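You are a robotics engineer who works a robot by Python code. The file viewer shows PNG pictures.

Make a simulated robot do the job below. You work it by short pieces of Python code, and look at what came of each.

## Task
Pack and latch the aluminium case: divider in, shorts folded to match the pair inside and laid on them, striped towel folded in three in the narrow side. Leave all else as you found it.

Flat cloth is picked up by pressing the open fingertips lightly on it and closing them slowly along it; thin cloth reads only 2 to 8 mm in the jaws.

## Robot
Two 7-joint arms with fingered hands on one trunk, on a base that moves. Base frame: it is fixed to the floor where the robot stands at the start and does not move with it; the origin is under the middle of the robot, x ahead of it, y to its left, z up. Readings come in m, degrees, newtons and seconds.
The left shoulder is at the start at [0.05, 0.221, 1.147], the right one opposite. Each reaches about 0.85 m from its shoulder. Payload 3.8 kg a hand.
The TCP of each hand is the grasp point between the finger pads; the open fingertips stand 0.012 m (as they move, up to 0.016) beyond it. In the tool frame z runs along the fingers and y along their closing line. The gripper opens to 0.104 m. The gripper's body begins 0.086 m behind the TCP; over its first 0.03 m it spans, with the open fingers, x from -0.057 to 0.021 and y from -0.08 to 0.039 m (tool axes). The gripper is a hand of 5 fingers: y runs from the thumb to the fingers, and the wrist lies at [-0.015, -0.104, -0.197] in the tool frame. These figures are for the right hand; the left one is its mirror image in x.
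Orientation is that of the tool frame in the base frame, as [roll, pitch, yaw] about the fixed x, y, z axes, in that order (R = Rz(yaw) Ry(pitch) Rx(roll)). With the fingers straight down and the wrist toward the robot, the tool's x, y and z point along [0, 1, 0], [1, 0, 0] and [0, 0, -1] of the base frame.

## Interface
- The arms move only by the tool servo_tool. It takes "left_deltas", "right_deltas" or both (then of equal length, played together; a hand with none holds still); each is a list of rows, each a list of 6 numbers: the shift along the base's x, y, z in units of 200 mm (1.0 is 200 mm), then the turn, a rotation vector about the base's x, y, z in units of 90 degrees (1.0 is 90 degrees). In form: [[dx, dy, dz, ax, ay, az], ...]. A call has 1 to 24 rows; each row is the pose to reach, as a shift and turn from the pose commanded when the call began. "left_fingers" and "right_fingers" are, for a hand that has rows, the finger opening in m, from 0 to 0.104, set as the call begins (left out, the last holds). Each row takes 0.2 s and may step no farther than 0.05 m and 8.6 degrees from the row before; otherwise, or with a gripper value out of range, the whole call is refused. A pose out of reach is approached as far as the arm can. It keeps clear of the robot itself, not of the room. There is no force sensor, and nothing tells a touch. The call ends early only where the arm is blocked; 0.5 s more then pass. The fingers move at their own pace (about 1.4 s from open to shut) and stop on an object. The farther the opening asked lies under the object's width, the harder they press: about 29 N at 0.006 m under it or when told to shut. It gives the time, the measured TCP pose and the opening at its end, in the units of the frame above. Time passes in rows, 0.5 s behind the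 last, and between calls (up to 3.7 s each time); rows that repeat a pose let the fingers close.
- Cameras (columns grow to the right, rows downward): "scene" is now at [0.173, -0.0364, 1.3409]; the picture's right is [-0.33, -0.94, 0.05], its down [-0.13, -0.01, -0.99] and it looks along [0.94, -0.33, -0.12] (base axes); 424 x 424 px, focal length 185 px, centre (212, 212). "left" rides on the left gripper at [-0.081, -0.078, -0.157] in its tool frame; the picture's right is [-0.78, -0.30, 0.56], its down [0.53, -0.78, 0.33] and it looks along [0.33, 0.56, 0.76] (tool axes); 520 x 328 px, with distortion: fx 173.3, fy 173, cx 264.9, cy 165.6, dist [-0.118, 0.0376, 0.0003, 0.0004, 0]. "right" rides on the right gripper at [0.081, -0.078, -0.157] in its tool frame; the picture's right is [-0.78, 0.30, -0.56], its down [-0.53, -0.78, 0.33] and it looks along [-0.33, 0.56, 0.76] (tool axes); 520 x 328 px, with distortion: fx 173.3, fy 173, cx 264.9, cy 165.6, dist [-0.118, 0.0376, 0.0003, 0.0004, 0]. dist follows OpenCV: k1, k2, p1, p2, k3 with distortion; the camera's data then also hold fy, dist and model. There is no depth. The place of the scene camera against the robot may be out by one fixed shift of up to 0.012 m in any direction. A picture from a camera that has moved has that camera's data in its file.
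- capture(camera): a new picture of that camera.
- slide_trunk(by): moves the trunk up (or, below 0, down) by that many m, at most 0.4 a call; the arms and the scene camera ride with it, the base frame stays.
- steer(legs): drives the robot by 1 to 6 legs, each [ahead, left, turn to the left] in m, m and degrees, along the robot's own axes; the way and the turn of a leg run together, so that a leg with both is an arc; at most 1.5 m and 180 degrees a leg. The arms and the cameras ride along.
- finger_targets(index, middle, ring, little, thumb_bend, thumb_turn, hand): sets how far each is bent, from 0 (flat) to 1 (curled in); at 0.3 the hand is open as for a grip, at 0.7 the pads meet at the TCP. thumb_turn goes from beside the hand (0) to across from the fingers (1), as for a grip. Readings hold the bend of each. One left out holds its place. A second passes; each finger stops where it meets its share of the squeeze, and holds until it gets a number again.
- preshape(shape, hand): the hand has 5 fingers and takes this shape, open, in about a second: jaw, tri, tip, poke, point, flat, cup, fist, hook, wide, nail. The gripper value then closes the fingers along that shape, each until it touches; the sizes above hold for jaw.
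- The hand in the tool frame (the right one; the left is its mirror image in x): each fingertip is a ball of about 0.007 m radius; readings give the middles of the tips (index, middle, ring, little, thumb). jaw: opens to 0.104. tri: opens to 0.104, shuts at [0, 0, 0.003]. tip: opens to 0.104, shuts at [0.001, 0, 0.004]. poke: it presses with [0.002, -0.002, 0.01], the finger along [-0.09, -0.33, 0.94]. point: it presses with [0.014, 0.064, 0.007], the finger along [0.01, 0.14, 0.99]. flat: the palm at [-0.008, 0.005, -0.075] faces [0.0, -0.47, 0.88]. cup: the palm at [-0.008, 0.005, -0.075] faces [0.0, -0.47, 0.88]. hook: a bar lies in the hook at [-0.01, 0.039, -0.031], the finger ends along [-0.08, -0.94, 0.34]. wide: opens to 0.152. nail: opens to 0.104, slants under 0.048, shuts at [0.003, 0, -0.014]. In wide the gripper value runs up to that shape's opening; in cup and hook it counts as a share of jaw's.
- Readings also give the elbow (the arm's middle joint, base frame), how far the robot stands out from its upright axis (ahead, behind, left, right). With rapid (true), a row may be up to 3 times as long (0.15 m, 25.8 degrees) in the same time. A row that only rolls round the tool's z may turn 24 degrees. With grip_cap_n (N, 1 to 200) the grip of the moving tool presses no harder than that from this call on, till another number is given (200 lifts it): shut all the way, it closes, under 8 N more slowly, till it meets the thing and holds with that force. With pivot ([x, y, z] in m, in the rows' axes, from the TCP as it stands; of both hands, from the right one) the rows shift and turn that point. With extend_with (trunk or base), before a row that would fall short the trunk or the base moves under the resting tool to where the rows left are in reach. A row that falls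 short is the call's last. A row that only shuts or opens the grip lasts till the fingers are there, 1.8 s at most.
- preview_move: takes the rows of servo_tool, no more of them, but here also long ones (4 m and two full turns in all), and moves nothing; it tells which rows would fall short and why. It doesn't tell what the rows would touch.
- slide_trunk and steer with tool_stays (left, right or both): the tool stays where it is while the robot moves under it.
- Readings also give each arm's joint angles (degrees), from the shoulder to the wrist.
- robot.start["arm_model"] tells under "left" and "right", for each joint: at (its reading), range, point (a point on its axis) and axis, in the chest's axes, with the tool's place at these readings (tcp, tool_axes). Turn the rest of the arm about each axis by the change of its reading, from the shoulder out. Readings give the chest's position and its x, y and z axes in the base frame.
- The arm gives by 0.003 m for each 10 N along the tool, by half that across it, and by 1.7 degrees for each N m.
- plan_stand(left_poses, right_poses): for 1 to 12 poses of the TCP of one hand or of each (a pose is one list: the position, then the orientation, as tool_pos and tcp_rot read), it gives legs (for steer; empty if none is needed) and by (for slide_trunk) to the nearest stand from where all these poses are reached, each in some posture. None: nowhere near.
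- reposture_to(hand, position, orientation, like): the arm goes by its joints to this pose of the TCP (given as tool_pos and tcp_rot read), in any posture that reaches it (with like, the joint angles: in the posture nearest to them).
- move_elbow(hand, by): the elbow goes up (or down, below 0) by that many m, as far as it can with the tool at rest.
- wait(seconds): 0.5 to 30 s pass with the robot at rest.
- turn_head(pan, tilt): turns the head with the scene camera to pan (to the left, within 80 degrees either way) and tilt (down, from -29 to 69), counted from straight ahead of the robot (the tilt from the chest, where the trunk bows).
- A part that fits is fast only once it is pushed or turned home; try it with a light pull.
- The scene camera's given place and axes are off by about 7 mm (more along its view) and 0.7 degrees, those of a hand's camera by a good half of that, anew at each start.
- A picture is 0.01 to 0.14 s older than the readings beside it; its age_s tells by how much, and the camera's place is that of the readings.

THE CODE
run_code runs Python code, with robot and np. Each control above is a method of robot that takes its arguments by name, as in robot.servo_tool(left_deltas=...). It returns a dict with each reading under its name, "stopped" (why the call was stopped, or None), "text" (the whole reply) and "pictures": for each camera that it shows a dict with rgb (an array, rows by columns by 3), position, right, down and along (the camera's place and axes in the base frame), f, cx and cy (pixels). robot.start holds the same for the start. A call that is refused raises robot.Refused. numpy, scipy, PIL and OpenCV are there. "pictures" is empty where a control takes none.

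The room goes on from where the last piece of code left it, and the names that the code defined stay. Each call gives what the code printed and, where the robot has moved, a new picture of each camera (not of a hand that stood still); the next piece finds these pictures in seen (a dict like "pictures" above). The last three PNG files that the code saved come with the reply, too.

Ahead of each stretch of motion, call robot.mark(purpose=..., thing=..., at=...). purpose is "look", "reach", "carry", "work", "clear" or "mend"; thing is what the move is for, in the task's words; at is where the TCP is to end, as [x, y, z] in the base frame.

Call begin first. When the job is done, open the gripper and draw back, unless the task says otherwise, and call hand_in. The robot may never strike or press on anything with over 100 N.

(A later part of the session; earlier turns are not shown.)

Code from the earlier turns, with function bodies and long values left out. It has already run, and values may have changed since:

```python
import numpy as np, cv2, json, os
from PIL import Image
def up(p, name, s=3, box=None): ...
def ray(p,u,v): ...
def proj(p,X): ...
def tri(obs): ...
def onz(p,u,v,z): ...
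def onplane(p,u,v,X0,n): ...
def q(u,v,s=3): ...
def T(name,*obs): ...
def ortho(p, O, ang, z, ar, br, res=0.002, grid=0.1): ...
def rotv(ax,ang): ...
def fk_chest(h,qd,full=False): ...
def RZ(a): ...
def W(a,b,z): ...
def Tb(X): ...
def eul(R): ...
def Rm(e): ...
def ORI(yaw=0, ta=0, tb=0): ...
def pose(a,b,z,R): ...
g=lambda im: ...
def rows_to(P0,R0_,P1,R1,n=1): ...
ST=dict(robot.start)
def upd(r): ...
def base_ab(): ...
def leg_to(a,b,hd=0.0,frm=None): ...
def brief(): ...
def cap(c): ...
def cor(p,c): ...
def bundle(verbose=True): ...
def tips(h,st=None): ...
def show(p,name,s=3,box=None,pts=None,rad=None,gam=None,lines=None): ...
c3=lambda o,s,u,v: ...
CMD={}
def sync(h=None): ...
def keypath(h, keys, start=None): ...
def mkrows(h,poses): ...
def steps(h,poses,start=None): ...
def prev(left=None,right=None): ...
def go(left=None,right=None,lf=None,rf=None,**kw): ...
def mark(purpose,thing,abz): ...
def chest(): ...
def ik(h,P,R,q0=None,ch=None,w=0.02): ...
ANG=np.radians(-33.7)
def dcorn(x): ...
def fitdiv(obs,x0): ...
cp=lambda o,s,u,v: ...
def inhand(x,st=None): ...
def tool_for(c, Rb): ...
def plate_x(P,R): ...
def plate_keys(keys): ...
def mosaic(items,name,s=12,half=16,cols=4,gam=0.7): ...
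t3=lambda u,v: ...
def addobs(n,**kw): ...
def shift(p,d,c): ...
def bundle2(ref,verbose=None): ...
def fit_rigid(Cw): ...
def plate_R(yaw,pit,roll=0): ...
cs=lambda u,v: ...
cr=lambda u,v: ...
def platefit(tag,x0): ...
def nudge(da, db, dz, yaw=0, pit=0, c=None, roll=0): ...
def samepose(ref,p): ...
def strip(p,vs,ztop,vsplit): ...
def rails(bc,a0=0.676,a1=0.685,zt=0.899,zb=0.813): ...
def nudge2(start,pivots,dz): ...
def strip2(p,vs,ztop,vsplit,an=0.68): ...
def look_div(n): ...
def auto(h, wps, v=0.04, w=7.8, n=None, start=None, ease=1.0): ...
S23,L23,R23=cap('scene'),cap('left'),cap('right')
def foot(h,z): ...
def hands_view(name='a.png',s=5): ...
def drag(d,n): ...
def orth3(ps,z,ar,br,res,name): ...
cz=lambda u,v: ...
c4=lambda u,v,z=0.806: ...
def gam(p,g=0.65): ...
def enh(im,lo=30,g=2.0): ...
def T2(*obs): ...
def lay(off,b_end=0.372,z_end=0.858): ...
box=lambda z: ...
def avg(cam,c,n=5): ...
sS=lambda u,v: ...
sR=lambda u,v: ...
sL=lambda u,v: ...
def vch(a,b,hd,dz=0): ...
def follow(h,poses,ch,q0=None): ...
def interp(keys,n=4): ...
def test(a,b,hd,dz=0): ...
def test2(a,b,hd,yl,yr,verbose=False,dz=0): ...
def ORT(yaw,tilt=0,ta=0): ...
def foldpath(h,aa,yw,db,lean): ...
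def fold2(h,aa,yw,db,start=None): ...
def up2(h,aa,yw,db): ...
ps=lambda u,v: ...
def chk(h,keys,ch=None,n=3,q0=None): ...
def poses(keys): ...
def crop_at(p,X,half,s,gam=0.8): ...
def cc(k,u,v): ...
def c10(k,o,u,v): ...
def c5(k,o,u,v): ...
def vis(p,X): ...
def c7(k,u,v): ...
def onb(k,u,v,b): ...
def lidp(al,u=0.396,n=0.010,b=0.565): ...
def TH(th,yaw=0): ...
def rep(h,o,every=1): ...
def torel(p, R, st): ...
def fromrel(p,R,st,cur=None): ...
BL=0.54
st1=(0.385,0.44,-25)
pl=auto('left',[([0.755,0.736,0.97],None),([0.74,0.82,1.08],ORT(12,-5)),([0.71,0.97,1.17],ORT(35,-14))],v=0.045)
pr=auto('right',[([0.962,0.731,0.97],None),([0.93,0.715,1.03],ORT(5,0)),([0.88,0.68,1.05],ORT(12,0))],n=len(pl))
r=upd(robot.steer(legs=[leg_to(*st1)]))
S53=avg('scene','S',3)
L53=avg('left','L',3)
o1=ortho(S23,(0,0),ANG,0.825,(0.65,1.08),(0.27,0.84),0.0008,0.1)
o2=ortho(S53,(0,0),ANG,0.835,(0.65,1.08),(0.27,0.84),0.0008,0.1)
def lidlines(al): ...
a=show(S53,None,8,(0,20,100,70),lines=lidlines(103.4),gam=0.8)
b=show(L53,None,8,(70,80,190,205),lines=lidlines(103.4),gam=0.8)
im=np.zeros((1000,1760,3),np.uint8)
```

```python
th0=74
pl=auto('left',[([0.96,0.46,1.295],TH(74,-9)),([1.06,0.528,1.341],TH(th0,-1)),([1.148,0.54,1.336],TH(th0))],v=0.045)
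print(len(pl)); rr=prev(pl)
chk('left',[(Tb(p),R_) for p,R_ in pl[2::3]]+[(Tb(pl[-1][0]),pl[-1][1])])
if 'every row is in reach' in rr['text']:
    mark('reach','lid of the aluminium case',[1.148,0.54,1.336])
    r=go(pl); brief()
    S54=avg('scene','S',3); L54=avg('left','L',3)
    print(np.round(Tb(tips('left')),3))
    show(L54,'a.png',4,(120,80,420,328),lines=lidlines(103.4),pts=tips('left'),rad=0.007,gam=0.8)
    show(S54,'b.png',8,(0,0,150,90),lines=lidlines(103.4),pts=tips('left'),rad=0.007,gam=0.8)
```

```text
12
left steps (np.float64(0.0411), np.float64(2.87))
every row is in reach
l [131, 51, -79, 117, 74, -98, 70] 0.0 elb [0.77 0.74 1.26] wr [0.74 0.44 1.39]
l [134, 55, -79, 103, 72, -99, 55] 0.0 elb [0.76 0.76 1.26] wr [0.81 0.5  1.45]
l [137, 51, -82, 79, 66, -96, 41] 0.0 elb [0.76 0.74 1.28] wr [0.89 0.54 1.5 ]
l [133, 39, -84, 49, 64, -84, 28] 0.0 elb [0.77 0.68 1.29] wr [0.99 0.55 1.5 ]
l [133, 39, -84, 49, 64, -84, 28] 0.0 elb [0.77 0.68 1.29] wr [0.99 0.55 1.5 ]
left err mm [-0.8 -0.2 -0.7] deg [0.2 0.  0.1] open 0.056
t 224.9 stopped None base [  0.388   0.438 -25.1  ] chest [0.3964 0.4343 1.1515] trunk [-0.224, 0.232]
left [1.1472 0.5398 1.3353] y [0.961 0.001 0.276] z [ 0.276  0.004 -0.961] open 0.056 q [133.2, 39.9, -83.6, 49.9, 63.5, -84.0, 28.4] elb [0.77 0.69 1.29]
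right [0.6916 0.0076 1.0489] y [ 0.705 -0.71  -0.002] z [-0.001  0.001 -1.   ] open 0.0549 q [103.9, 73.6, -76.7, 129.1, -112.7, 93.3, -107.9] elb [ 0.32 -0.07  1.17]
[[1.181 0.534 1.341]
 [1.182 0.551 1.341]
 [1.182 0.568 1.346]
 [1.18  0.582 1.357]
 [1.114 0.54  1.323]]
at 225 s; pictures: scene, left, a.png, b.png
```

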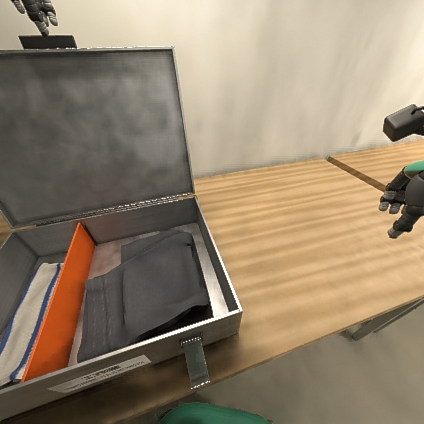

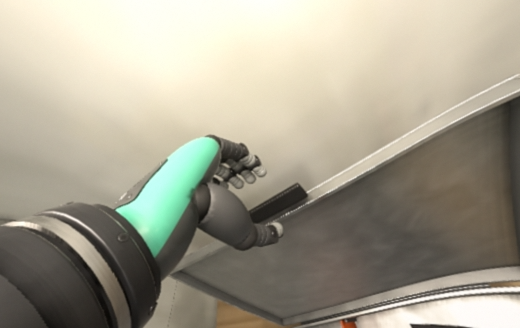

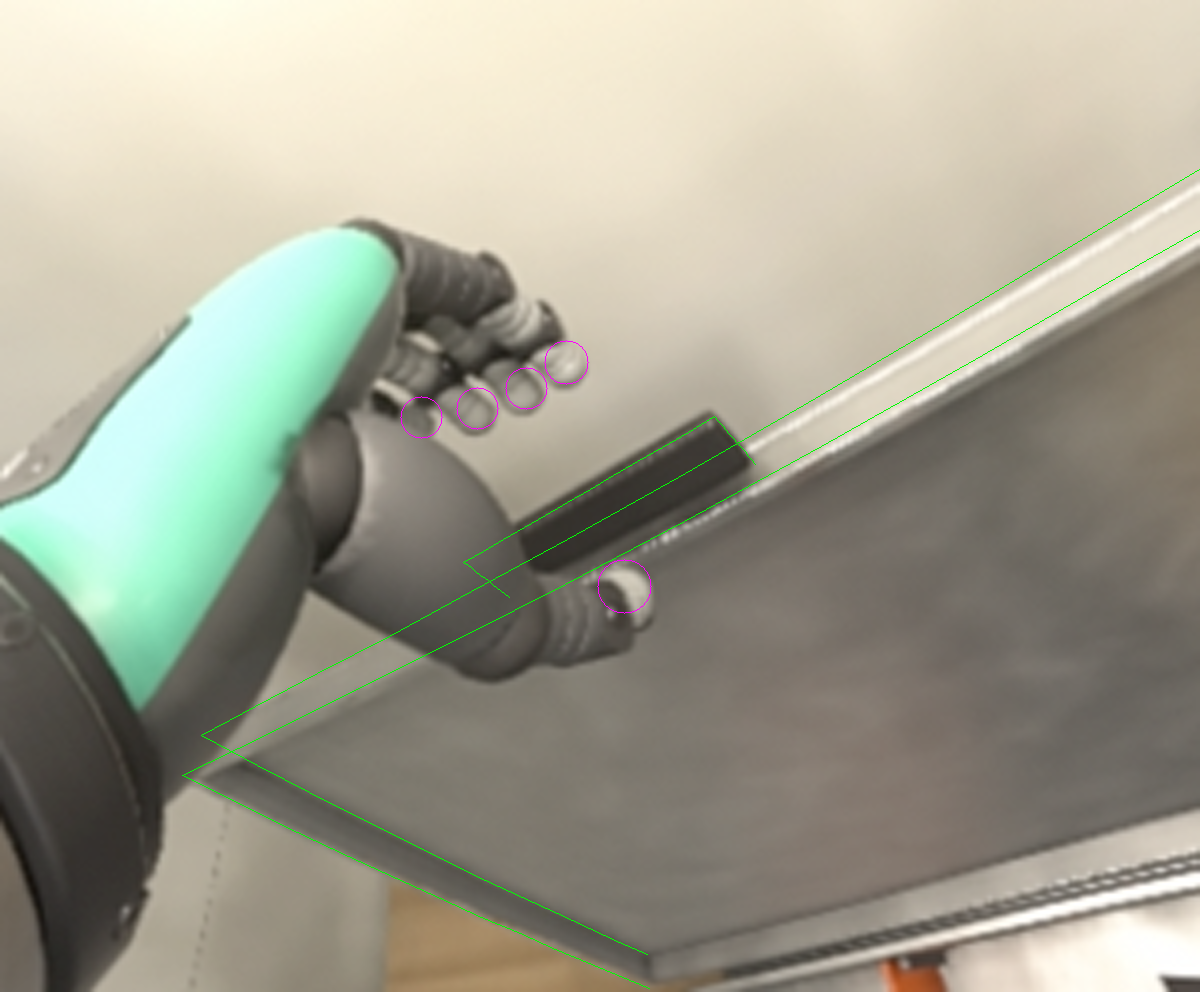

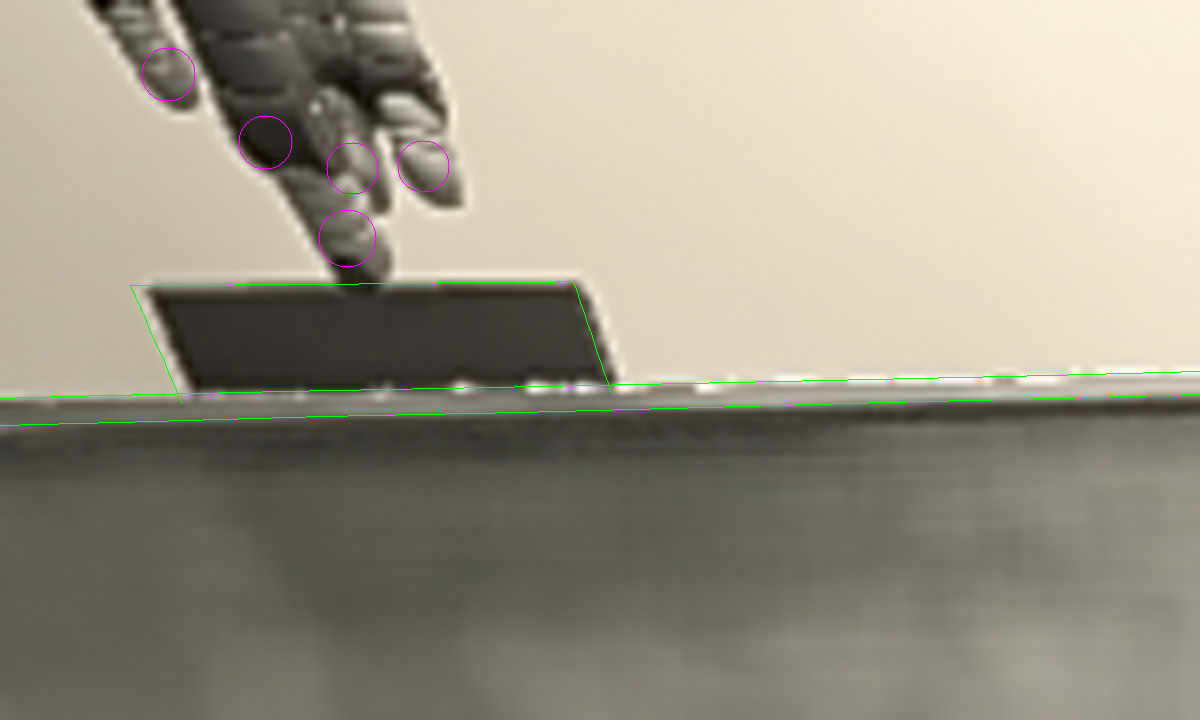

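```python
UP,NP=0.397,0.007
g=lidp(103.4,UP,NP,BL); print(g)
pl=keypath('left',[(2,g,TH(th0)),(3,g,None)])
mark('reach','lid of the aluminium case',g)
r=go(pl[:2])
r=go([pl[-1]],lf=0.0,grip_cap_n=10)
brief(); print(np.round(Tb(tips('left')),4), ST['left_bend'])
S55=avg('scene','S',3); L55=avg('left','L',3)
show(L55,'a.png',8,(190,130,350,260),lines=lidlines(103.4),pts=tips('left'),rad=0.007,gam=0.7)
show(S55,'b.png',8,(0,0,150,90),lines=lidlines(103.4),pts=tips('left'),rad=0.007,gam=0.7)
```

```text
[np.float64(1.1508133488346464), 0.54, np.float64(1.3085697883246714)]
left err mm [ 0.1 -0.6  0.4] deg [0.2 0.  0.2] open 0.056
left err mm [ 1.  -1.4 -1.1] deg [0.3 0.2 0. ] open 0.0121
t 227.9 stopped None base [  0.389   0.438 -25.1  ] chest [0.3967 0.4341 1.1516] trunk [-0.224, 0.232]
left [1.1518 0.5386 1.3075] y [ 0.962 -0.001  0.272] z [ 0.272  0.005 -0.962] open 0.0121 q [130.3, 43.6, -83.3, 56.1, 62.9, -83.0, 31.3] elb [0.78 0.7  1.27]
right [0.6909 0.0072 1.0484] y [ 0.705 -0.71  -0.002] z [-0.001  0.001 -1.   ] open 0.0549 q [103.8, 73.6, -76.7, 129.1, -112.7, 93.3, -107.9] elb [ 0.32 -0.07  1.17]
[[1.1623 0.532  1.3067]
 [1.1643 0.5499 1.3072]
 [1.1657 0.5659 1.3117]
 [1.1584 0.5812 1.3209]
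 [1.1366 0.5387 1.2995]] [0.67, 0.67, 0.65, 0.68, 0.63, 1.0]
at 228 s; pictures: scene, left, a.png, b.png
```

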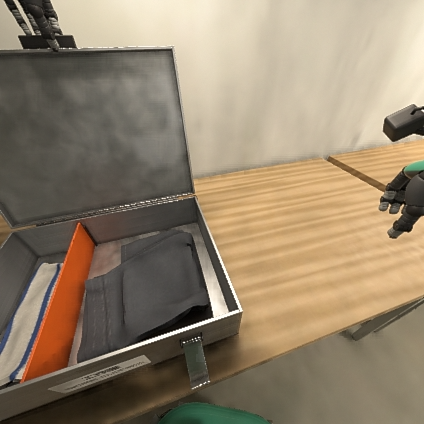

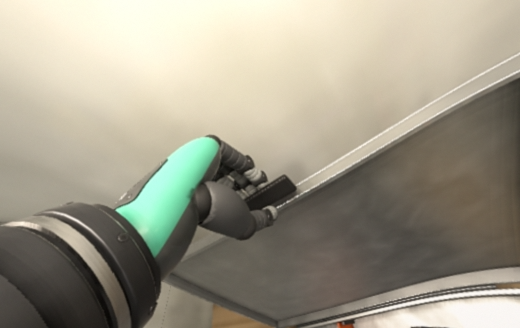

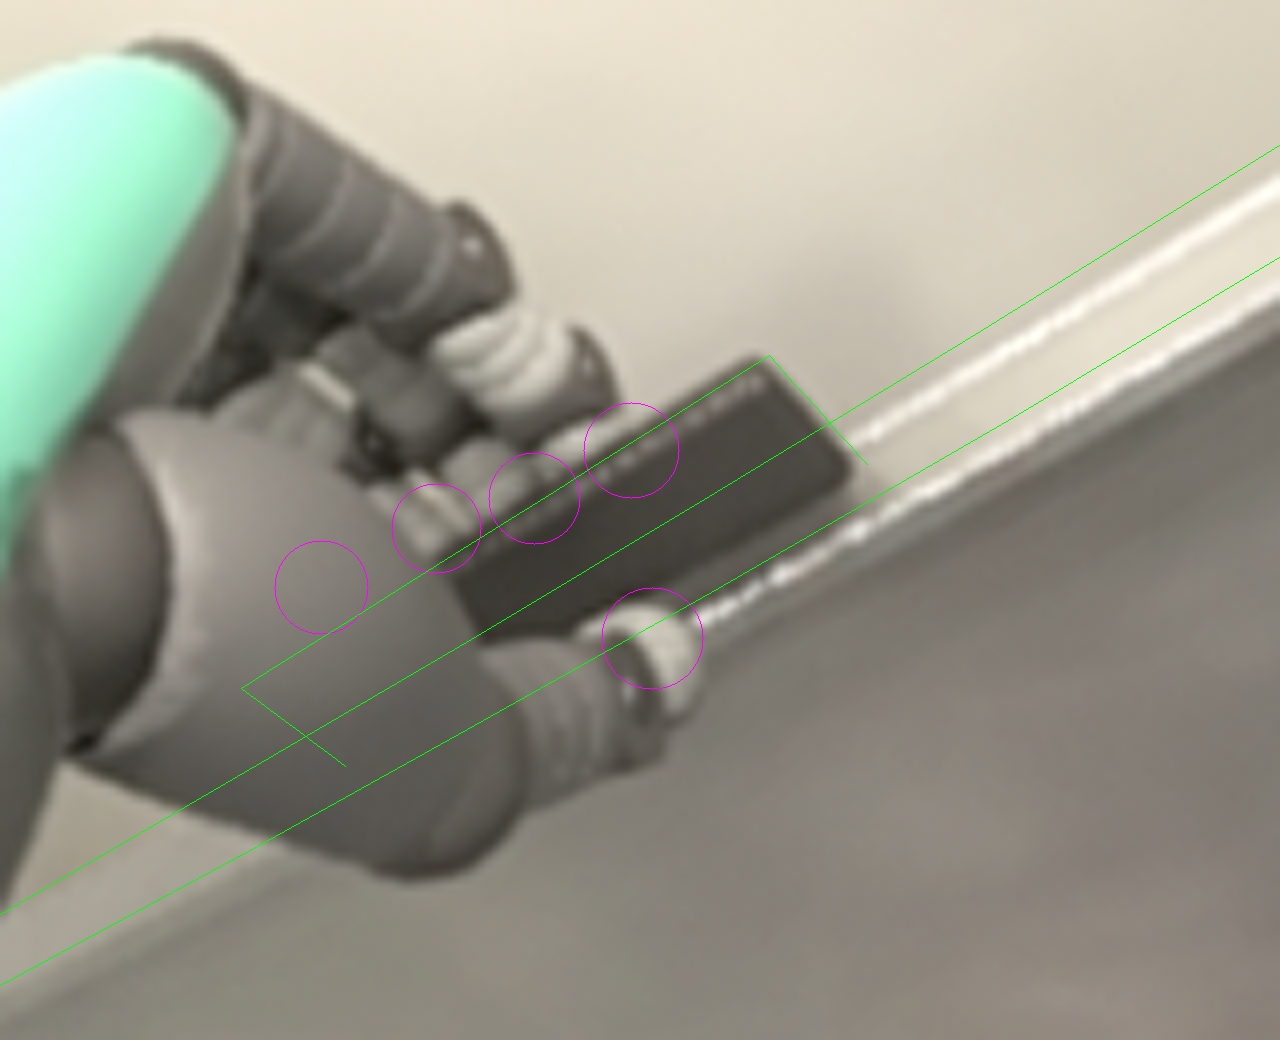

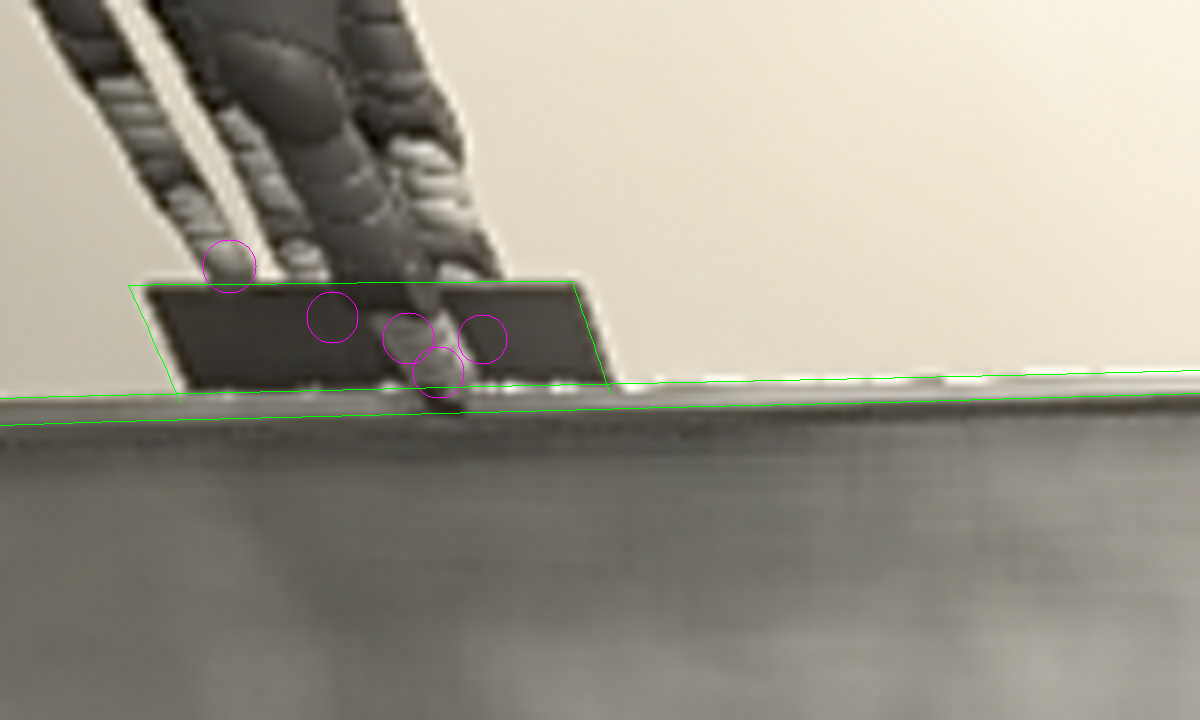

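```python
def arc(a0,a1,t0,t1,n,u0=UP,u1=UP,e0=0.5,e1=0.5):
    sp=np.ones(n); sp[0]=e0; sp[-1]=e1
    if n>6: sp[1]=(1+e0)/2+0.1; sp[-2]=(1+e1)/2+0.1
    s=np.cumsum(sp)/sp.sum()
    return [(W(*lidp(a0+(a1-a0)*t,u0+(u1-u0)*t,NP,BL)),TH(t0+(t1-t0)*t)) for t in s]
pl=arc(103.4,64,74,59,11,e0=0.35,e1=0.4)
rr=prev(pl)
if 'every row is in reach' in rr['text']:
    mark('work','lid of the aluminium case',lidp(64,UP,NP,BL))
    r=go(pl); brief(); print(np.round(Tb(tips('left')),4), ST['left_bend'])
    S56=avg('scene','S',3); L56=avg('left','L',3)
    show(L56,'a.png',8,(190,130,350,260),lines=lidlines(64),pts=tips('left'),rad=0.007,gam=0.7)
    show(S56,'b.png',3,lines=lidlines(64)+[box(0.923)],pts=tips('left'),rad=0.007,gam=0.7)
```

```text
left steps (np.float64(0.0293), np.float64(1.61))
every row is in reach
left err mm [-1.  -0.3 -0.5] deg [ 0.3 -0.4  0.1] open 0.0094
t 230.5 stopped None base [  0.388   0.438 -25.1  ] chest [0.3966 0.4351 1.1526] trunk [-0.224, 0.232]
left [0.8833 0.5397 1.2834] y [ 0.854 -0.001  0.521] z [ 0.521  0.005 -0.854] open 0.0094 q [139.4, 73.3, -75.8, 131.5, 65.3, -106.9, 65.4] elb [0.71 0.83 1.23]
right [0.6909 0.0078 1.0483] y [ 0.705 -0.71  -0.   ] z [ 0.001  0.001 -1.   ] open 0.0549 q [103.8, 73.6, -76.7, 129.1, -112.7, 93.3, -107.9] elb [ 0.32 -0.07  1.17]
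[[0.8905 0.534  1.2847]
 [0.8913 0.5505 1.2855]
 [0.8937 0.5667 1.2896]
 [0.88   0.582  1.2968]
 [0.8734 0.5388 1.2754]] [0.7, 0.7, 0.67, 0.71, 0.64, 1.0]
at 231 s; pictures: scene, left, a.png, b.png
```

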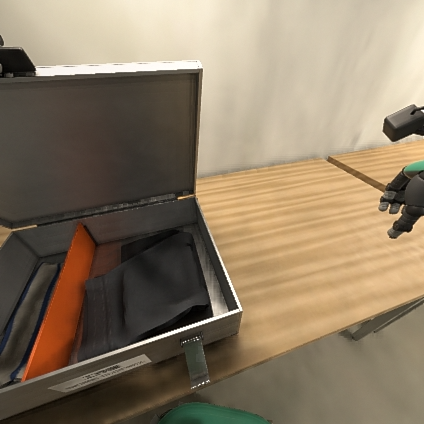

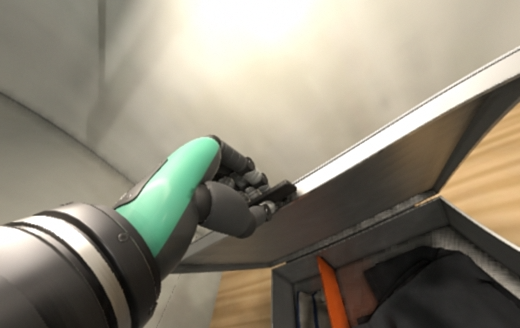

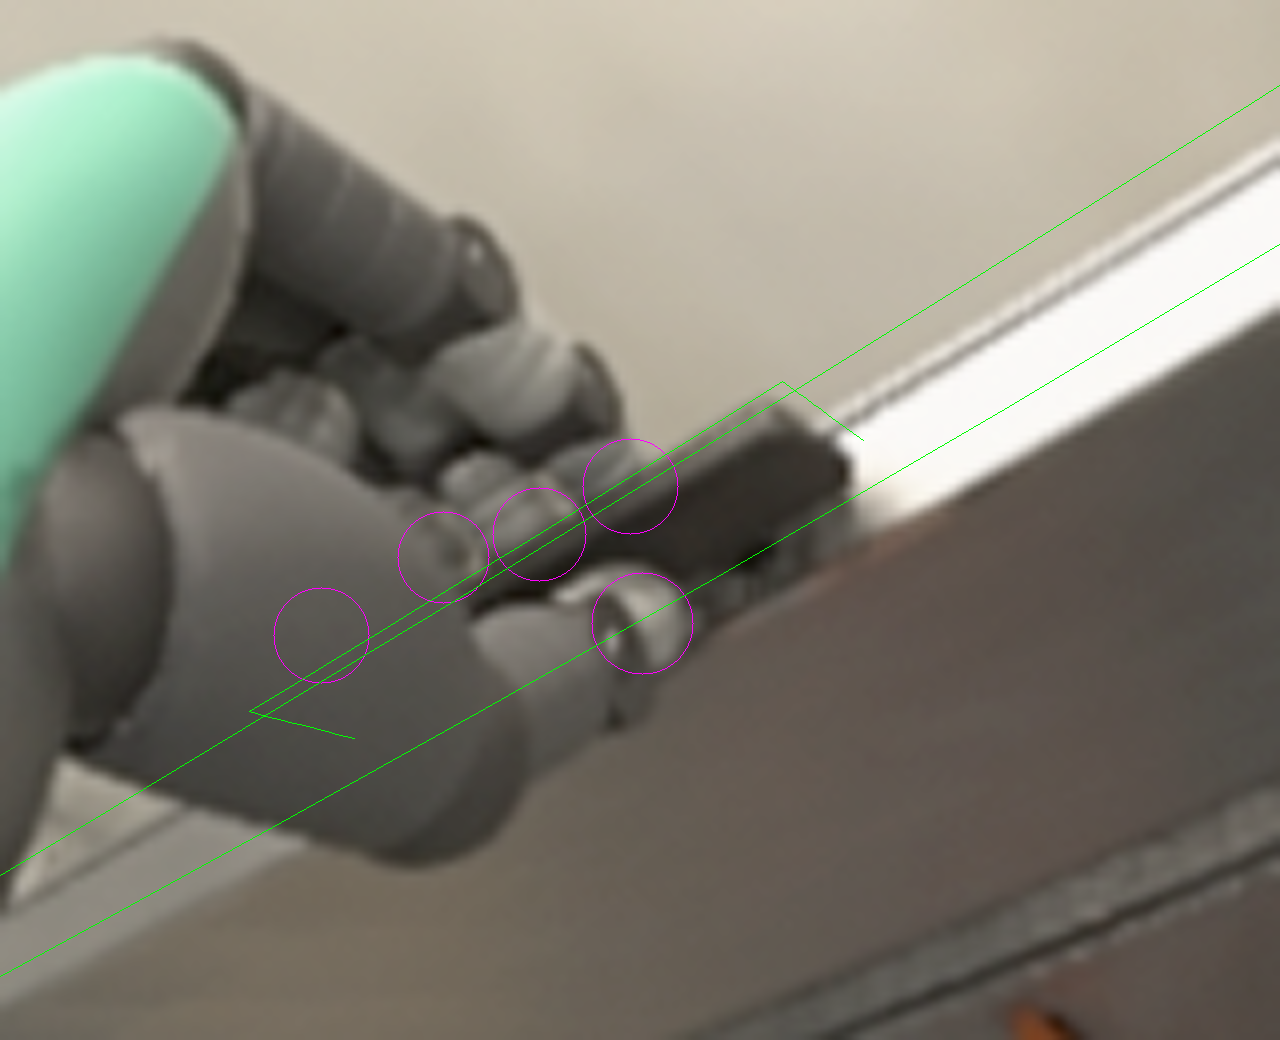

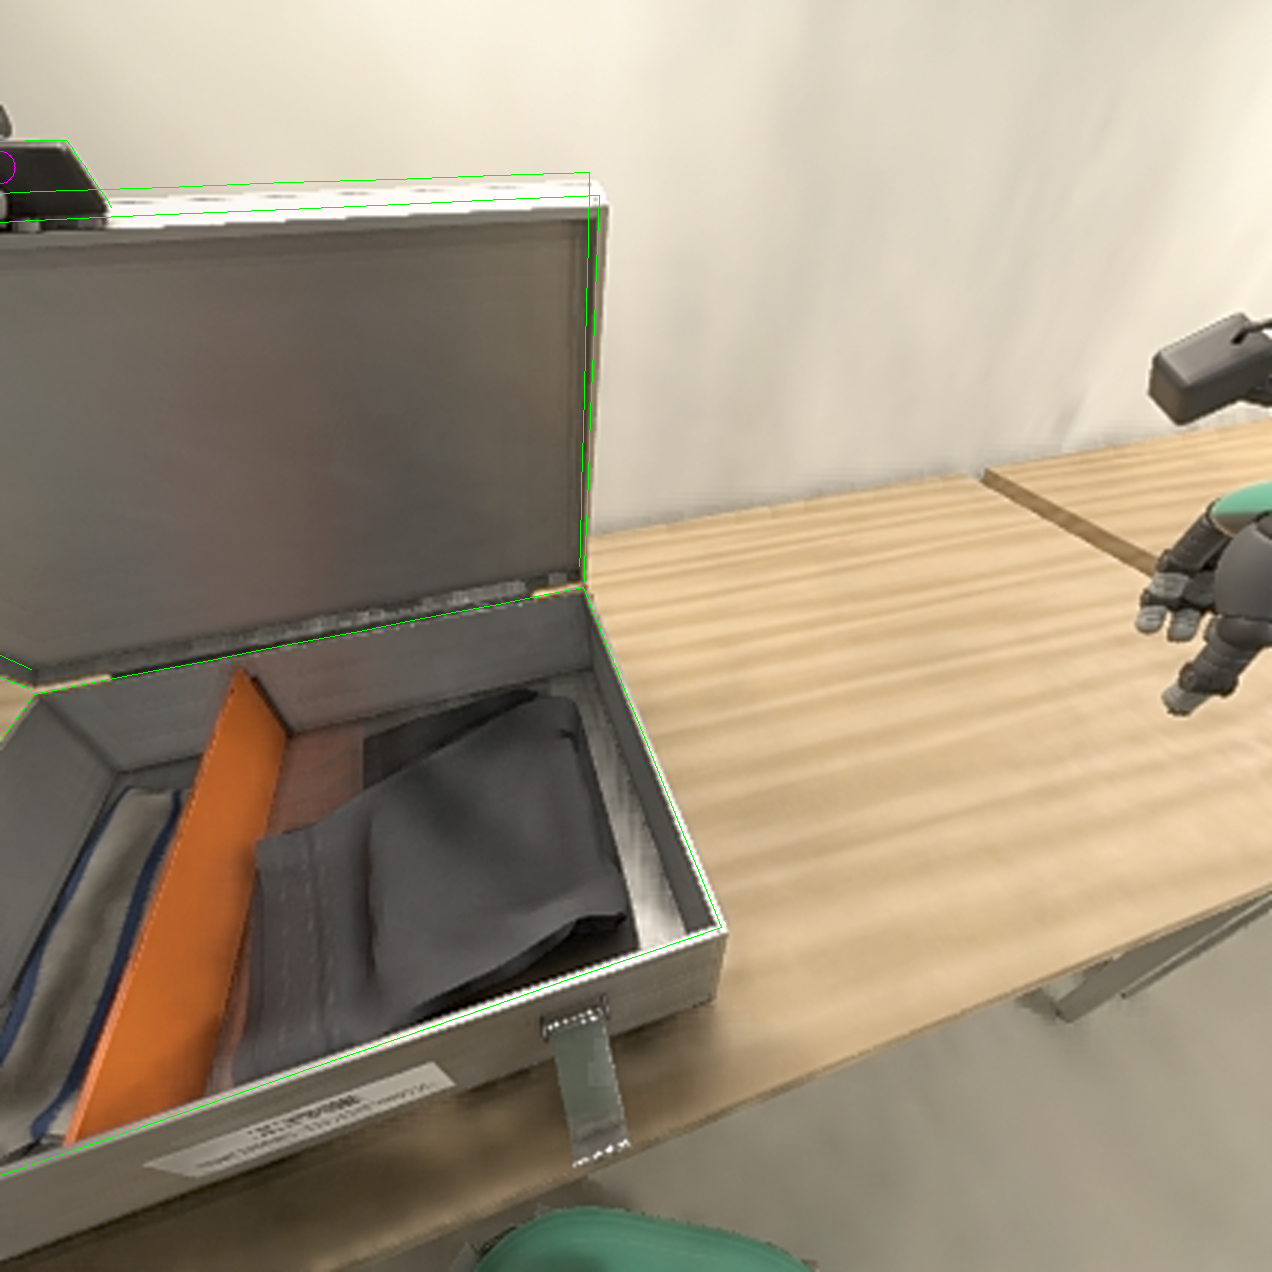

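```python
st2=(0.15,0.42,0)
keep=CMD['left']
mark('work','lid of the aluminium case',lidp(64,UP,NP,BL))
r=upd(robot.steer(legs=[leg_to(*st2)],tool_stays='left')); sync(); brief(); print(np.round(Tb(tips('left')),4), ST['left_bend'])
S57=avg('scene','S',3); L57=avg('left','L',3)
show(L57,'a.png',8,(190,130,350,260),lines=lidlines(62.8),pts=tips('left'),rad=0.007,gam=0.7)
show(S57,'b.png',3,lines=lidlines(62.8)+[box(0.923)],pts=tips('left'),rad=0.007,gam=0.7)
```

```text
t 235.9 stopped None base [ 0.146  0.423 -0.3  ] chest [0.1586 0.4232 1.1516] trunk [-0.224, 0.232]
left [0.886  0.5385 1.2856] y [ 0.855 -0.003  0.518] z [ 0.518  0.002 -0.855] open 0.0057 q [122.0, 23.3, -83.8, 61.5, 57.6, -61.4, 44.2] elb [0.46 0.73 1.26]
right [0.6061 0.1597 1.0497] y [ 0.937 -0.349  0.002] z [ 0.002 -0.001 -1.   ] open 0.0549 q [103.9, 73.6, -76.7, 129.1, -112.7, 93.3, -107.9] elb [ 0.31 -0.07  1.16]
[[0.8921 0.5318 1.285 ]
 [0.8949 0.5488 1.287 ]
 [0.8966 0.5655 1.2917]
 [0.8848 0.5827 1.2983]
 [0.8761 0.5376 1.2776]] [0.7, 0.7, 0.67, 0.7, 0.66, 1.0]
at 236 s; pictures: scene, right, left, a.png, b.png
```

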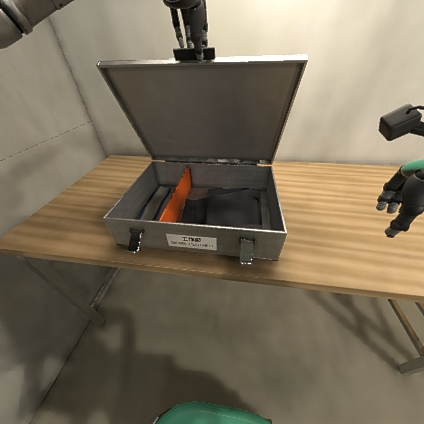

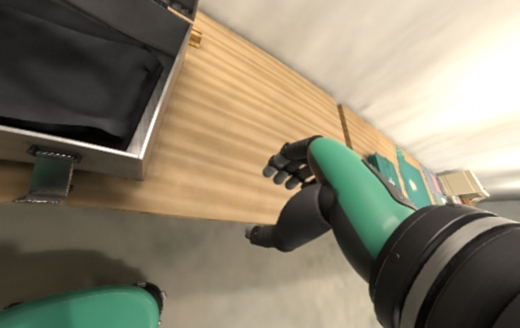

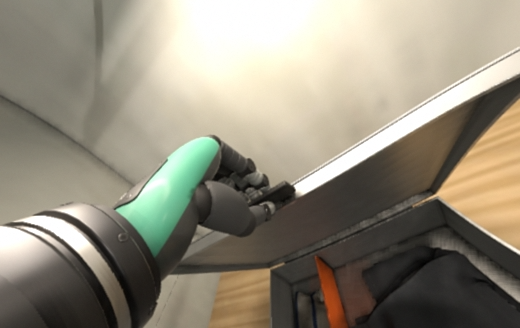

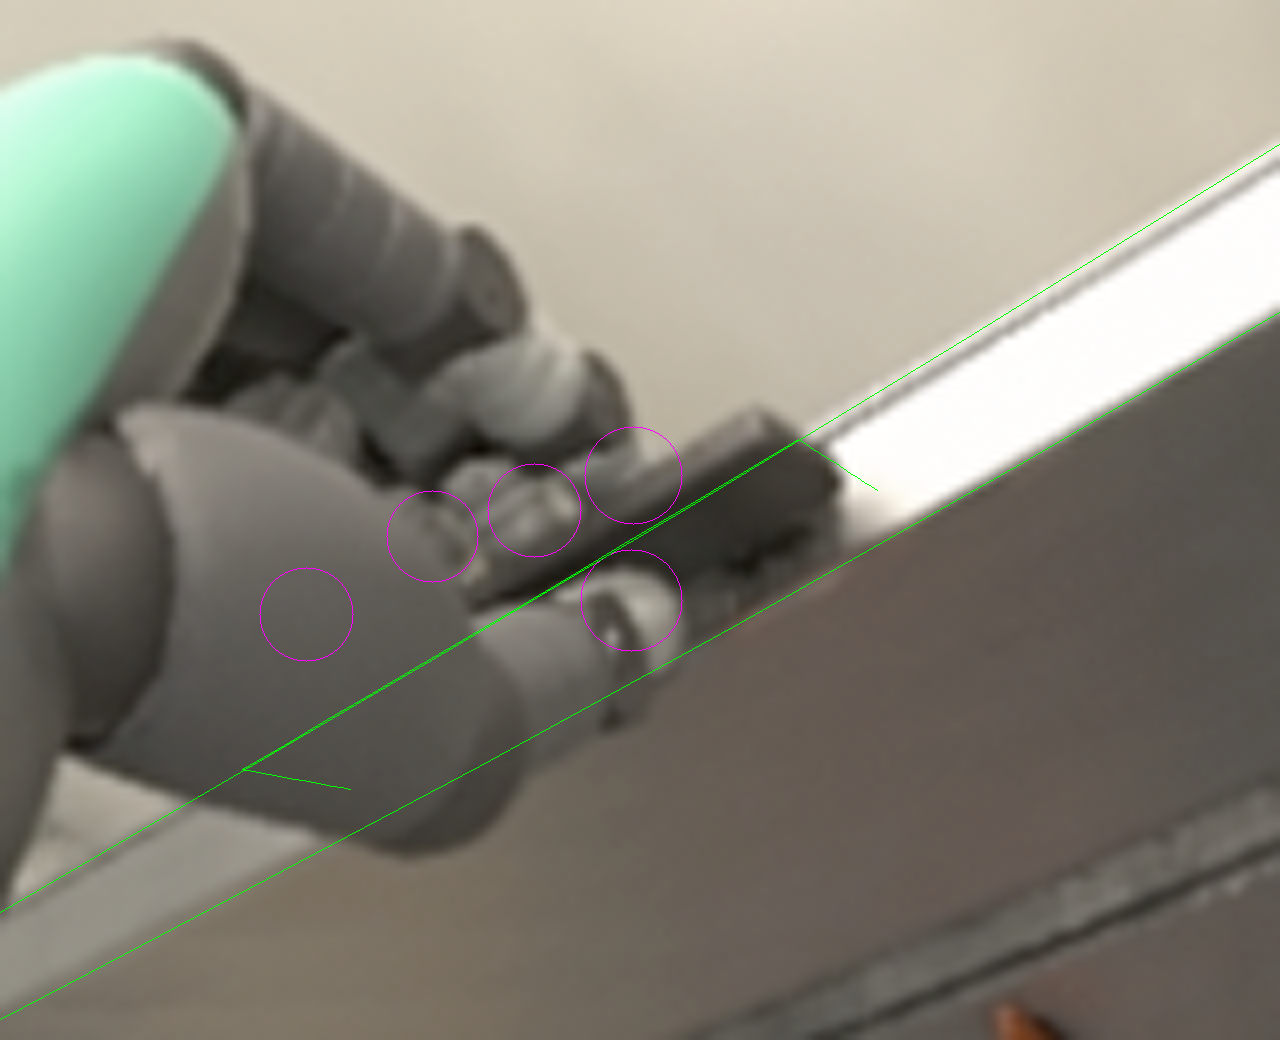

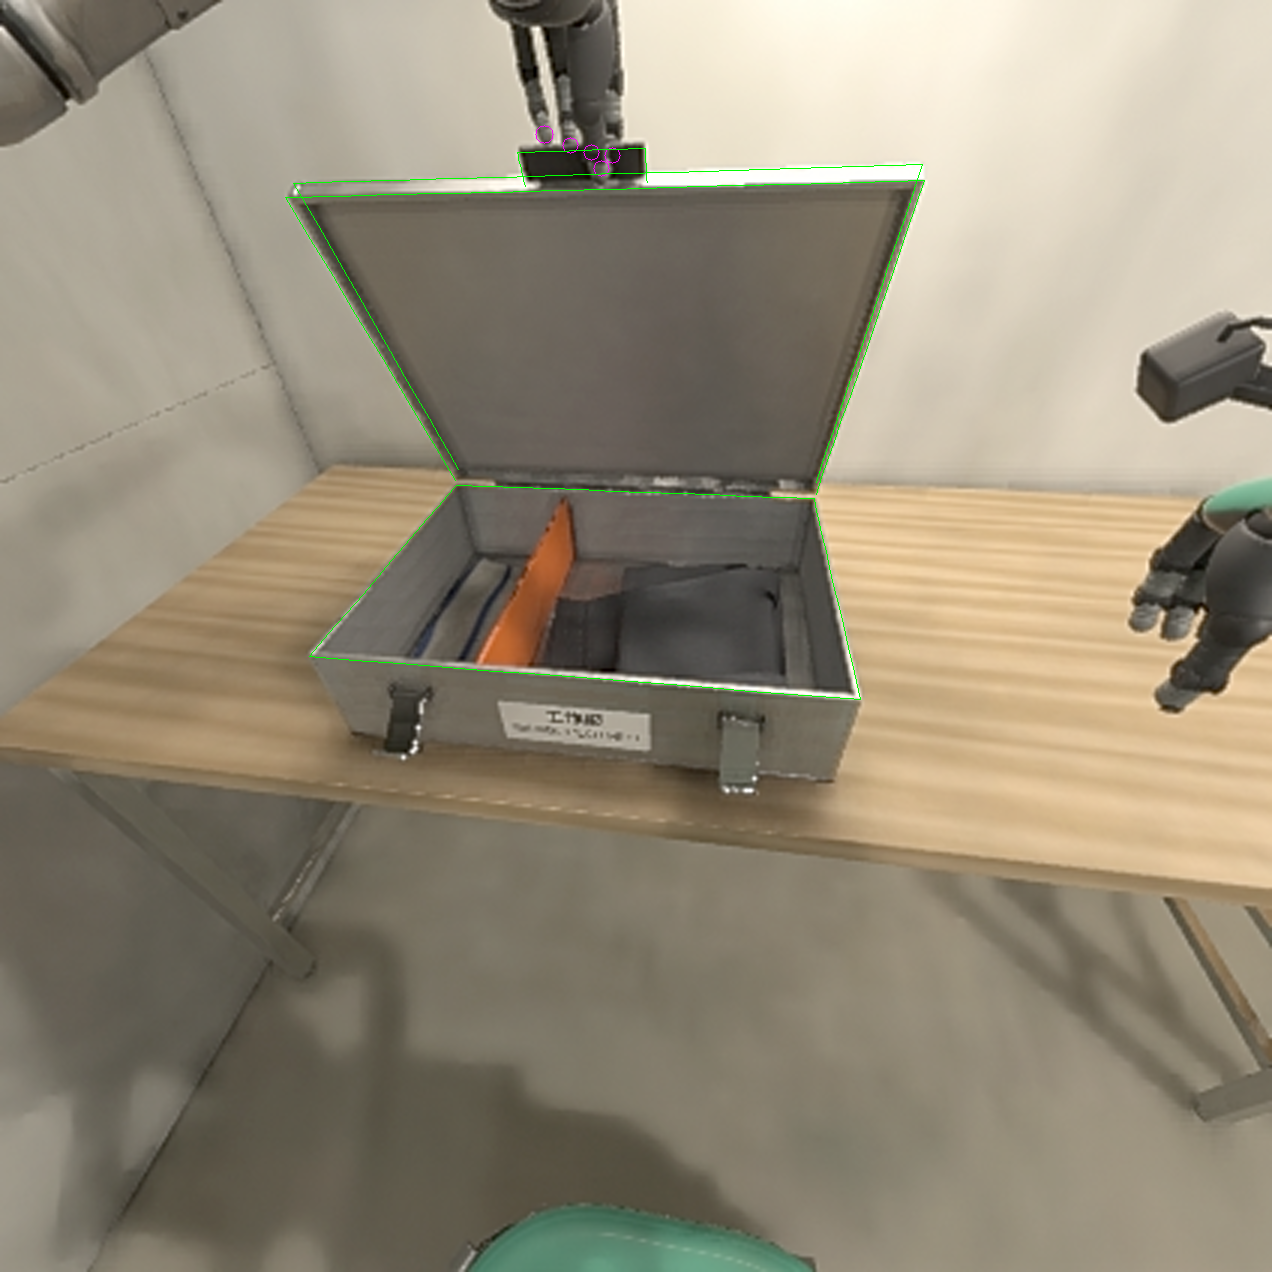

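```python
sp=np.r_[0.4,0.8,np.ones(11),0.85,0.65,0.45,0.28,0.15]; s=np.cumsum(sp)/sp.sum()
pl=[(W(*lidp(62.9*(1-t),0.397,0.017-0.002*t,0.5385)),TH(59+(18-59)*t)) for t in s]
rr=prev(pl)
chk('left',[(Tb(p),R_) for p,R_ in pl[2::3]])
if 'every row is in reach' in rr['text']:
    mark('work','lid of the aluminium case',Tb(pl[-1][0]))
    r=go(pl); brief(); print(np.round(Tb(tips('left')),4), ST['left_bend'])
    S58=avg('scene','S',3); L58=avg('left','L',3); R58=avg('right','R',3)
    show(L58,'a.png',3,lines=lidlines(0)+[box(0.923)],pts=tips('left'),rad=0.007,gam=0.7)
    show(S58,'b.png',6,(80,130,320,290),gam=0.7)
    show(R58,'c.png',6,(0,40,220,230),gam=0.7)
```

```text
left steps (np.float64(0.03), np.float64(2.81))
every row is in reach
l [120, 37, -85, 90, 45, -65, 62] 0.0 elb [0.43 0.8  1.24] wr [0.63 0.55 1.35]
l [114, 49, -88, 117, 26, -70, 79] 0.0 elb [0.4  0.85 1.21] wr [0.55 0.55 1.26]
l [105, 55, -96, 133, 1, -78, 93] 0.0 elb [0.39 0.87 1.17] wr [0.49 0.55 1.15]
l [93, 55, -108, 136, -29, -86, 104] 0.0 elb [0.39 0.87 1.12] wr [0.45 0.55 1.04]
l [83, 50, -117, 127, -50, -94, 112] 0.0 elb [0.4  0.85 1.08] wr [0.44 0.55 0.94]
l [79, 47, -119, 122, -55, -97, 116] 0.0 elb [0.4  0.84 1.06] wr [0.44 0.55 0.9 ]
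left err mm [-0.4  0.1  0.1] deg [-0.1 -0.2 -0.1] open 0.005
t 240.0 stopped None base [ 0.146  0.423 -0.3  ] chest [0.1581 0.4233 1.1517] trunk [-0.224, 0.232]
left [0.6546 0.5386 0.9391] y [0.306 0.001 0.952] z [ 0.952 -0.002 -0.306] open 0.005 q [79.1, 46.8, -119.0, 122.2, -55.4, -96.7, 115.8] elb [0.4  0.84 1.06]
right [0.6056 0.1588 1.0479] y [ 0.937 -0.349  0.002] z [ 0.002 -0.001 -1.   ] open 0.0549 q [103.7, 73.6, -76.9, 129.1, -112.8, 93.1, -107.9] elb [ 0.31 -0.07  1.16]
[[0.6617 0.5338 0.9452]
 [0.6613 0.549  0.9461]
 [0.6587 0.5657 0.9505]
 [0.6436 0.5807 0.9464]
 [0.6531 0.538  0.928 ]] [0.68, 0.68, 0.67, 0.71, 0.66, 1.0]
at 240 s; pictures: scene, left, a.png, b.png, c.png
```

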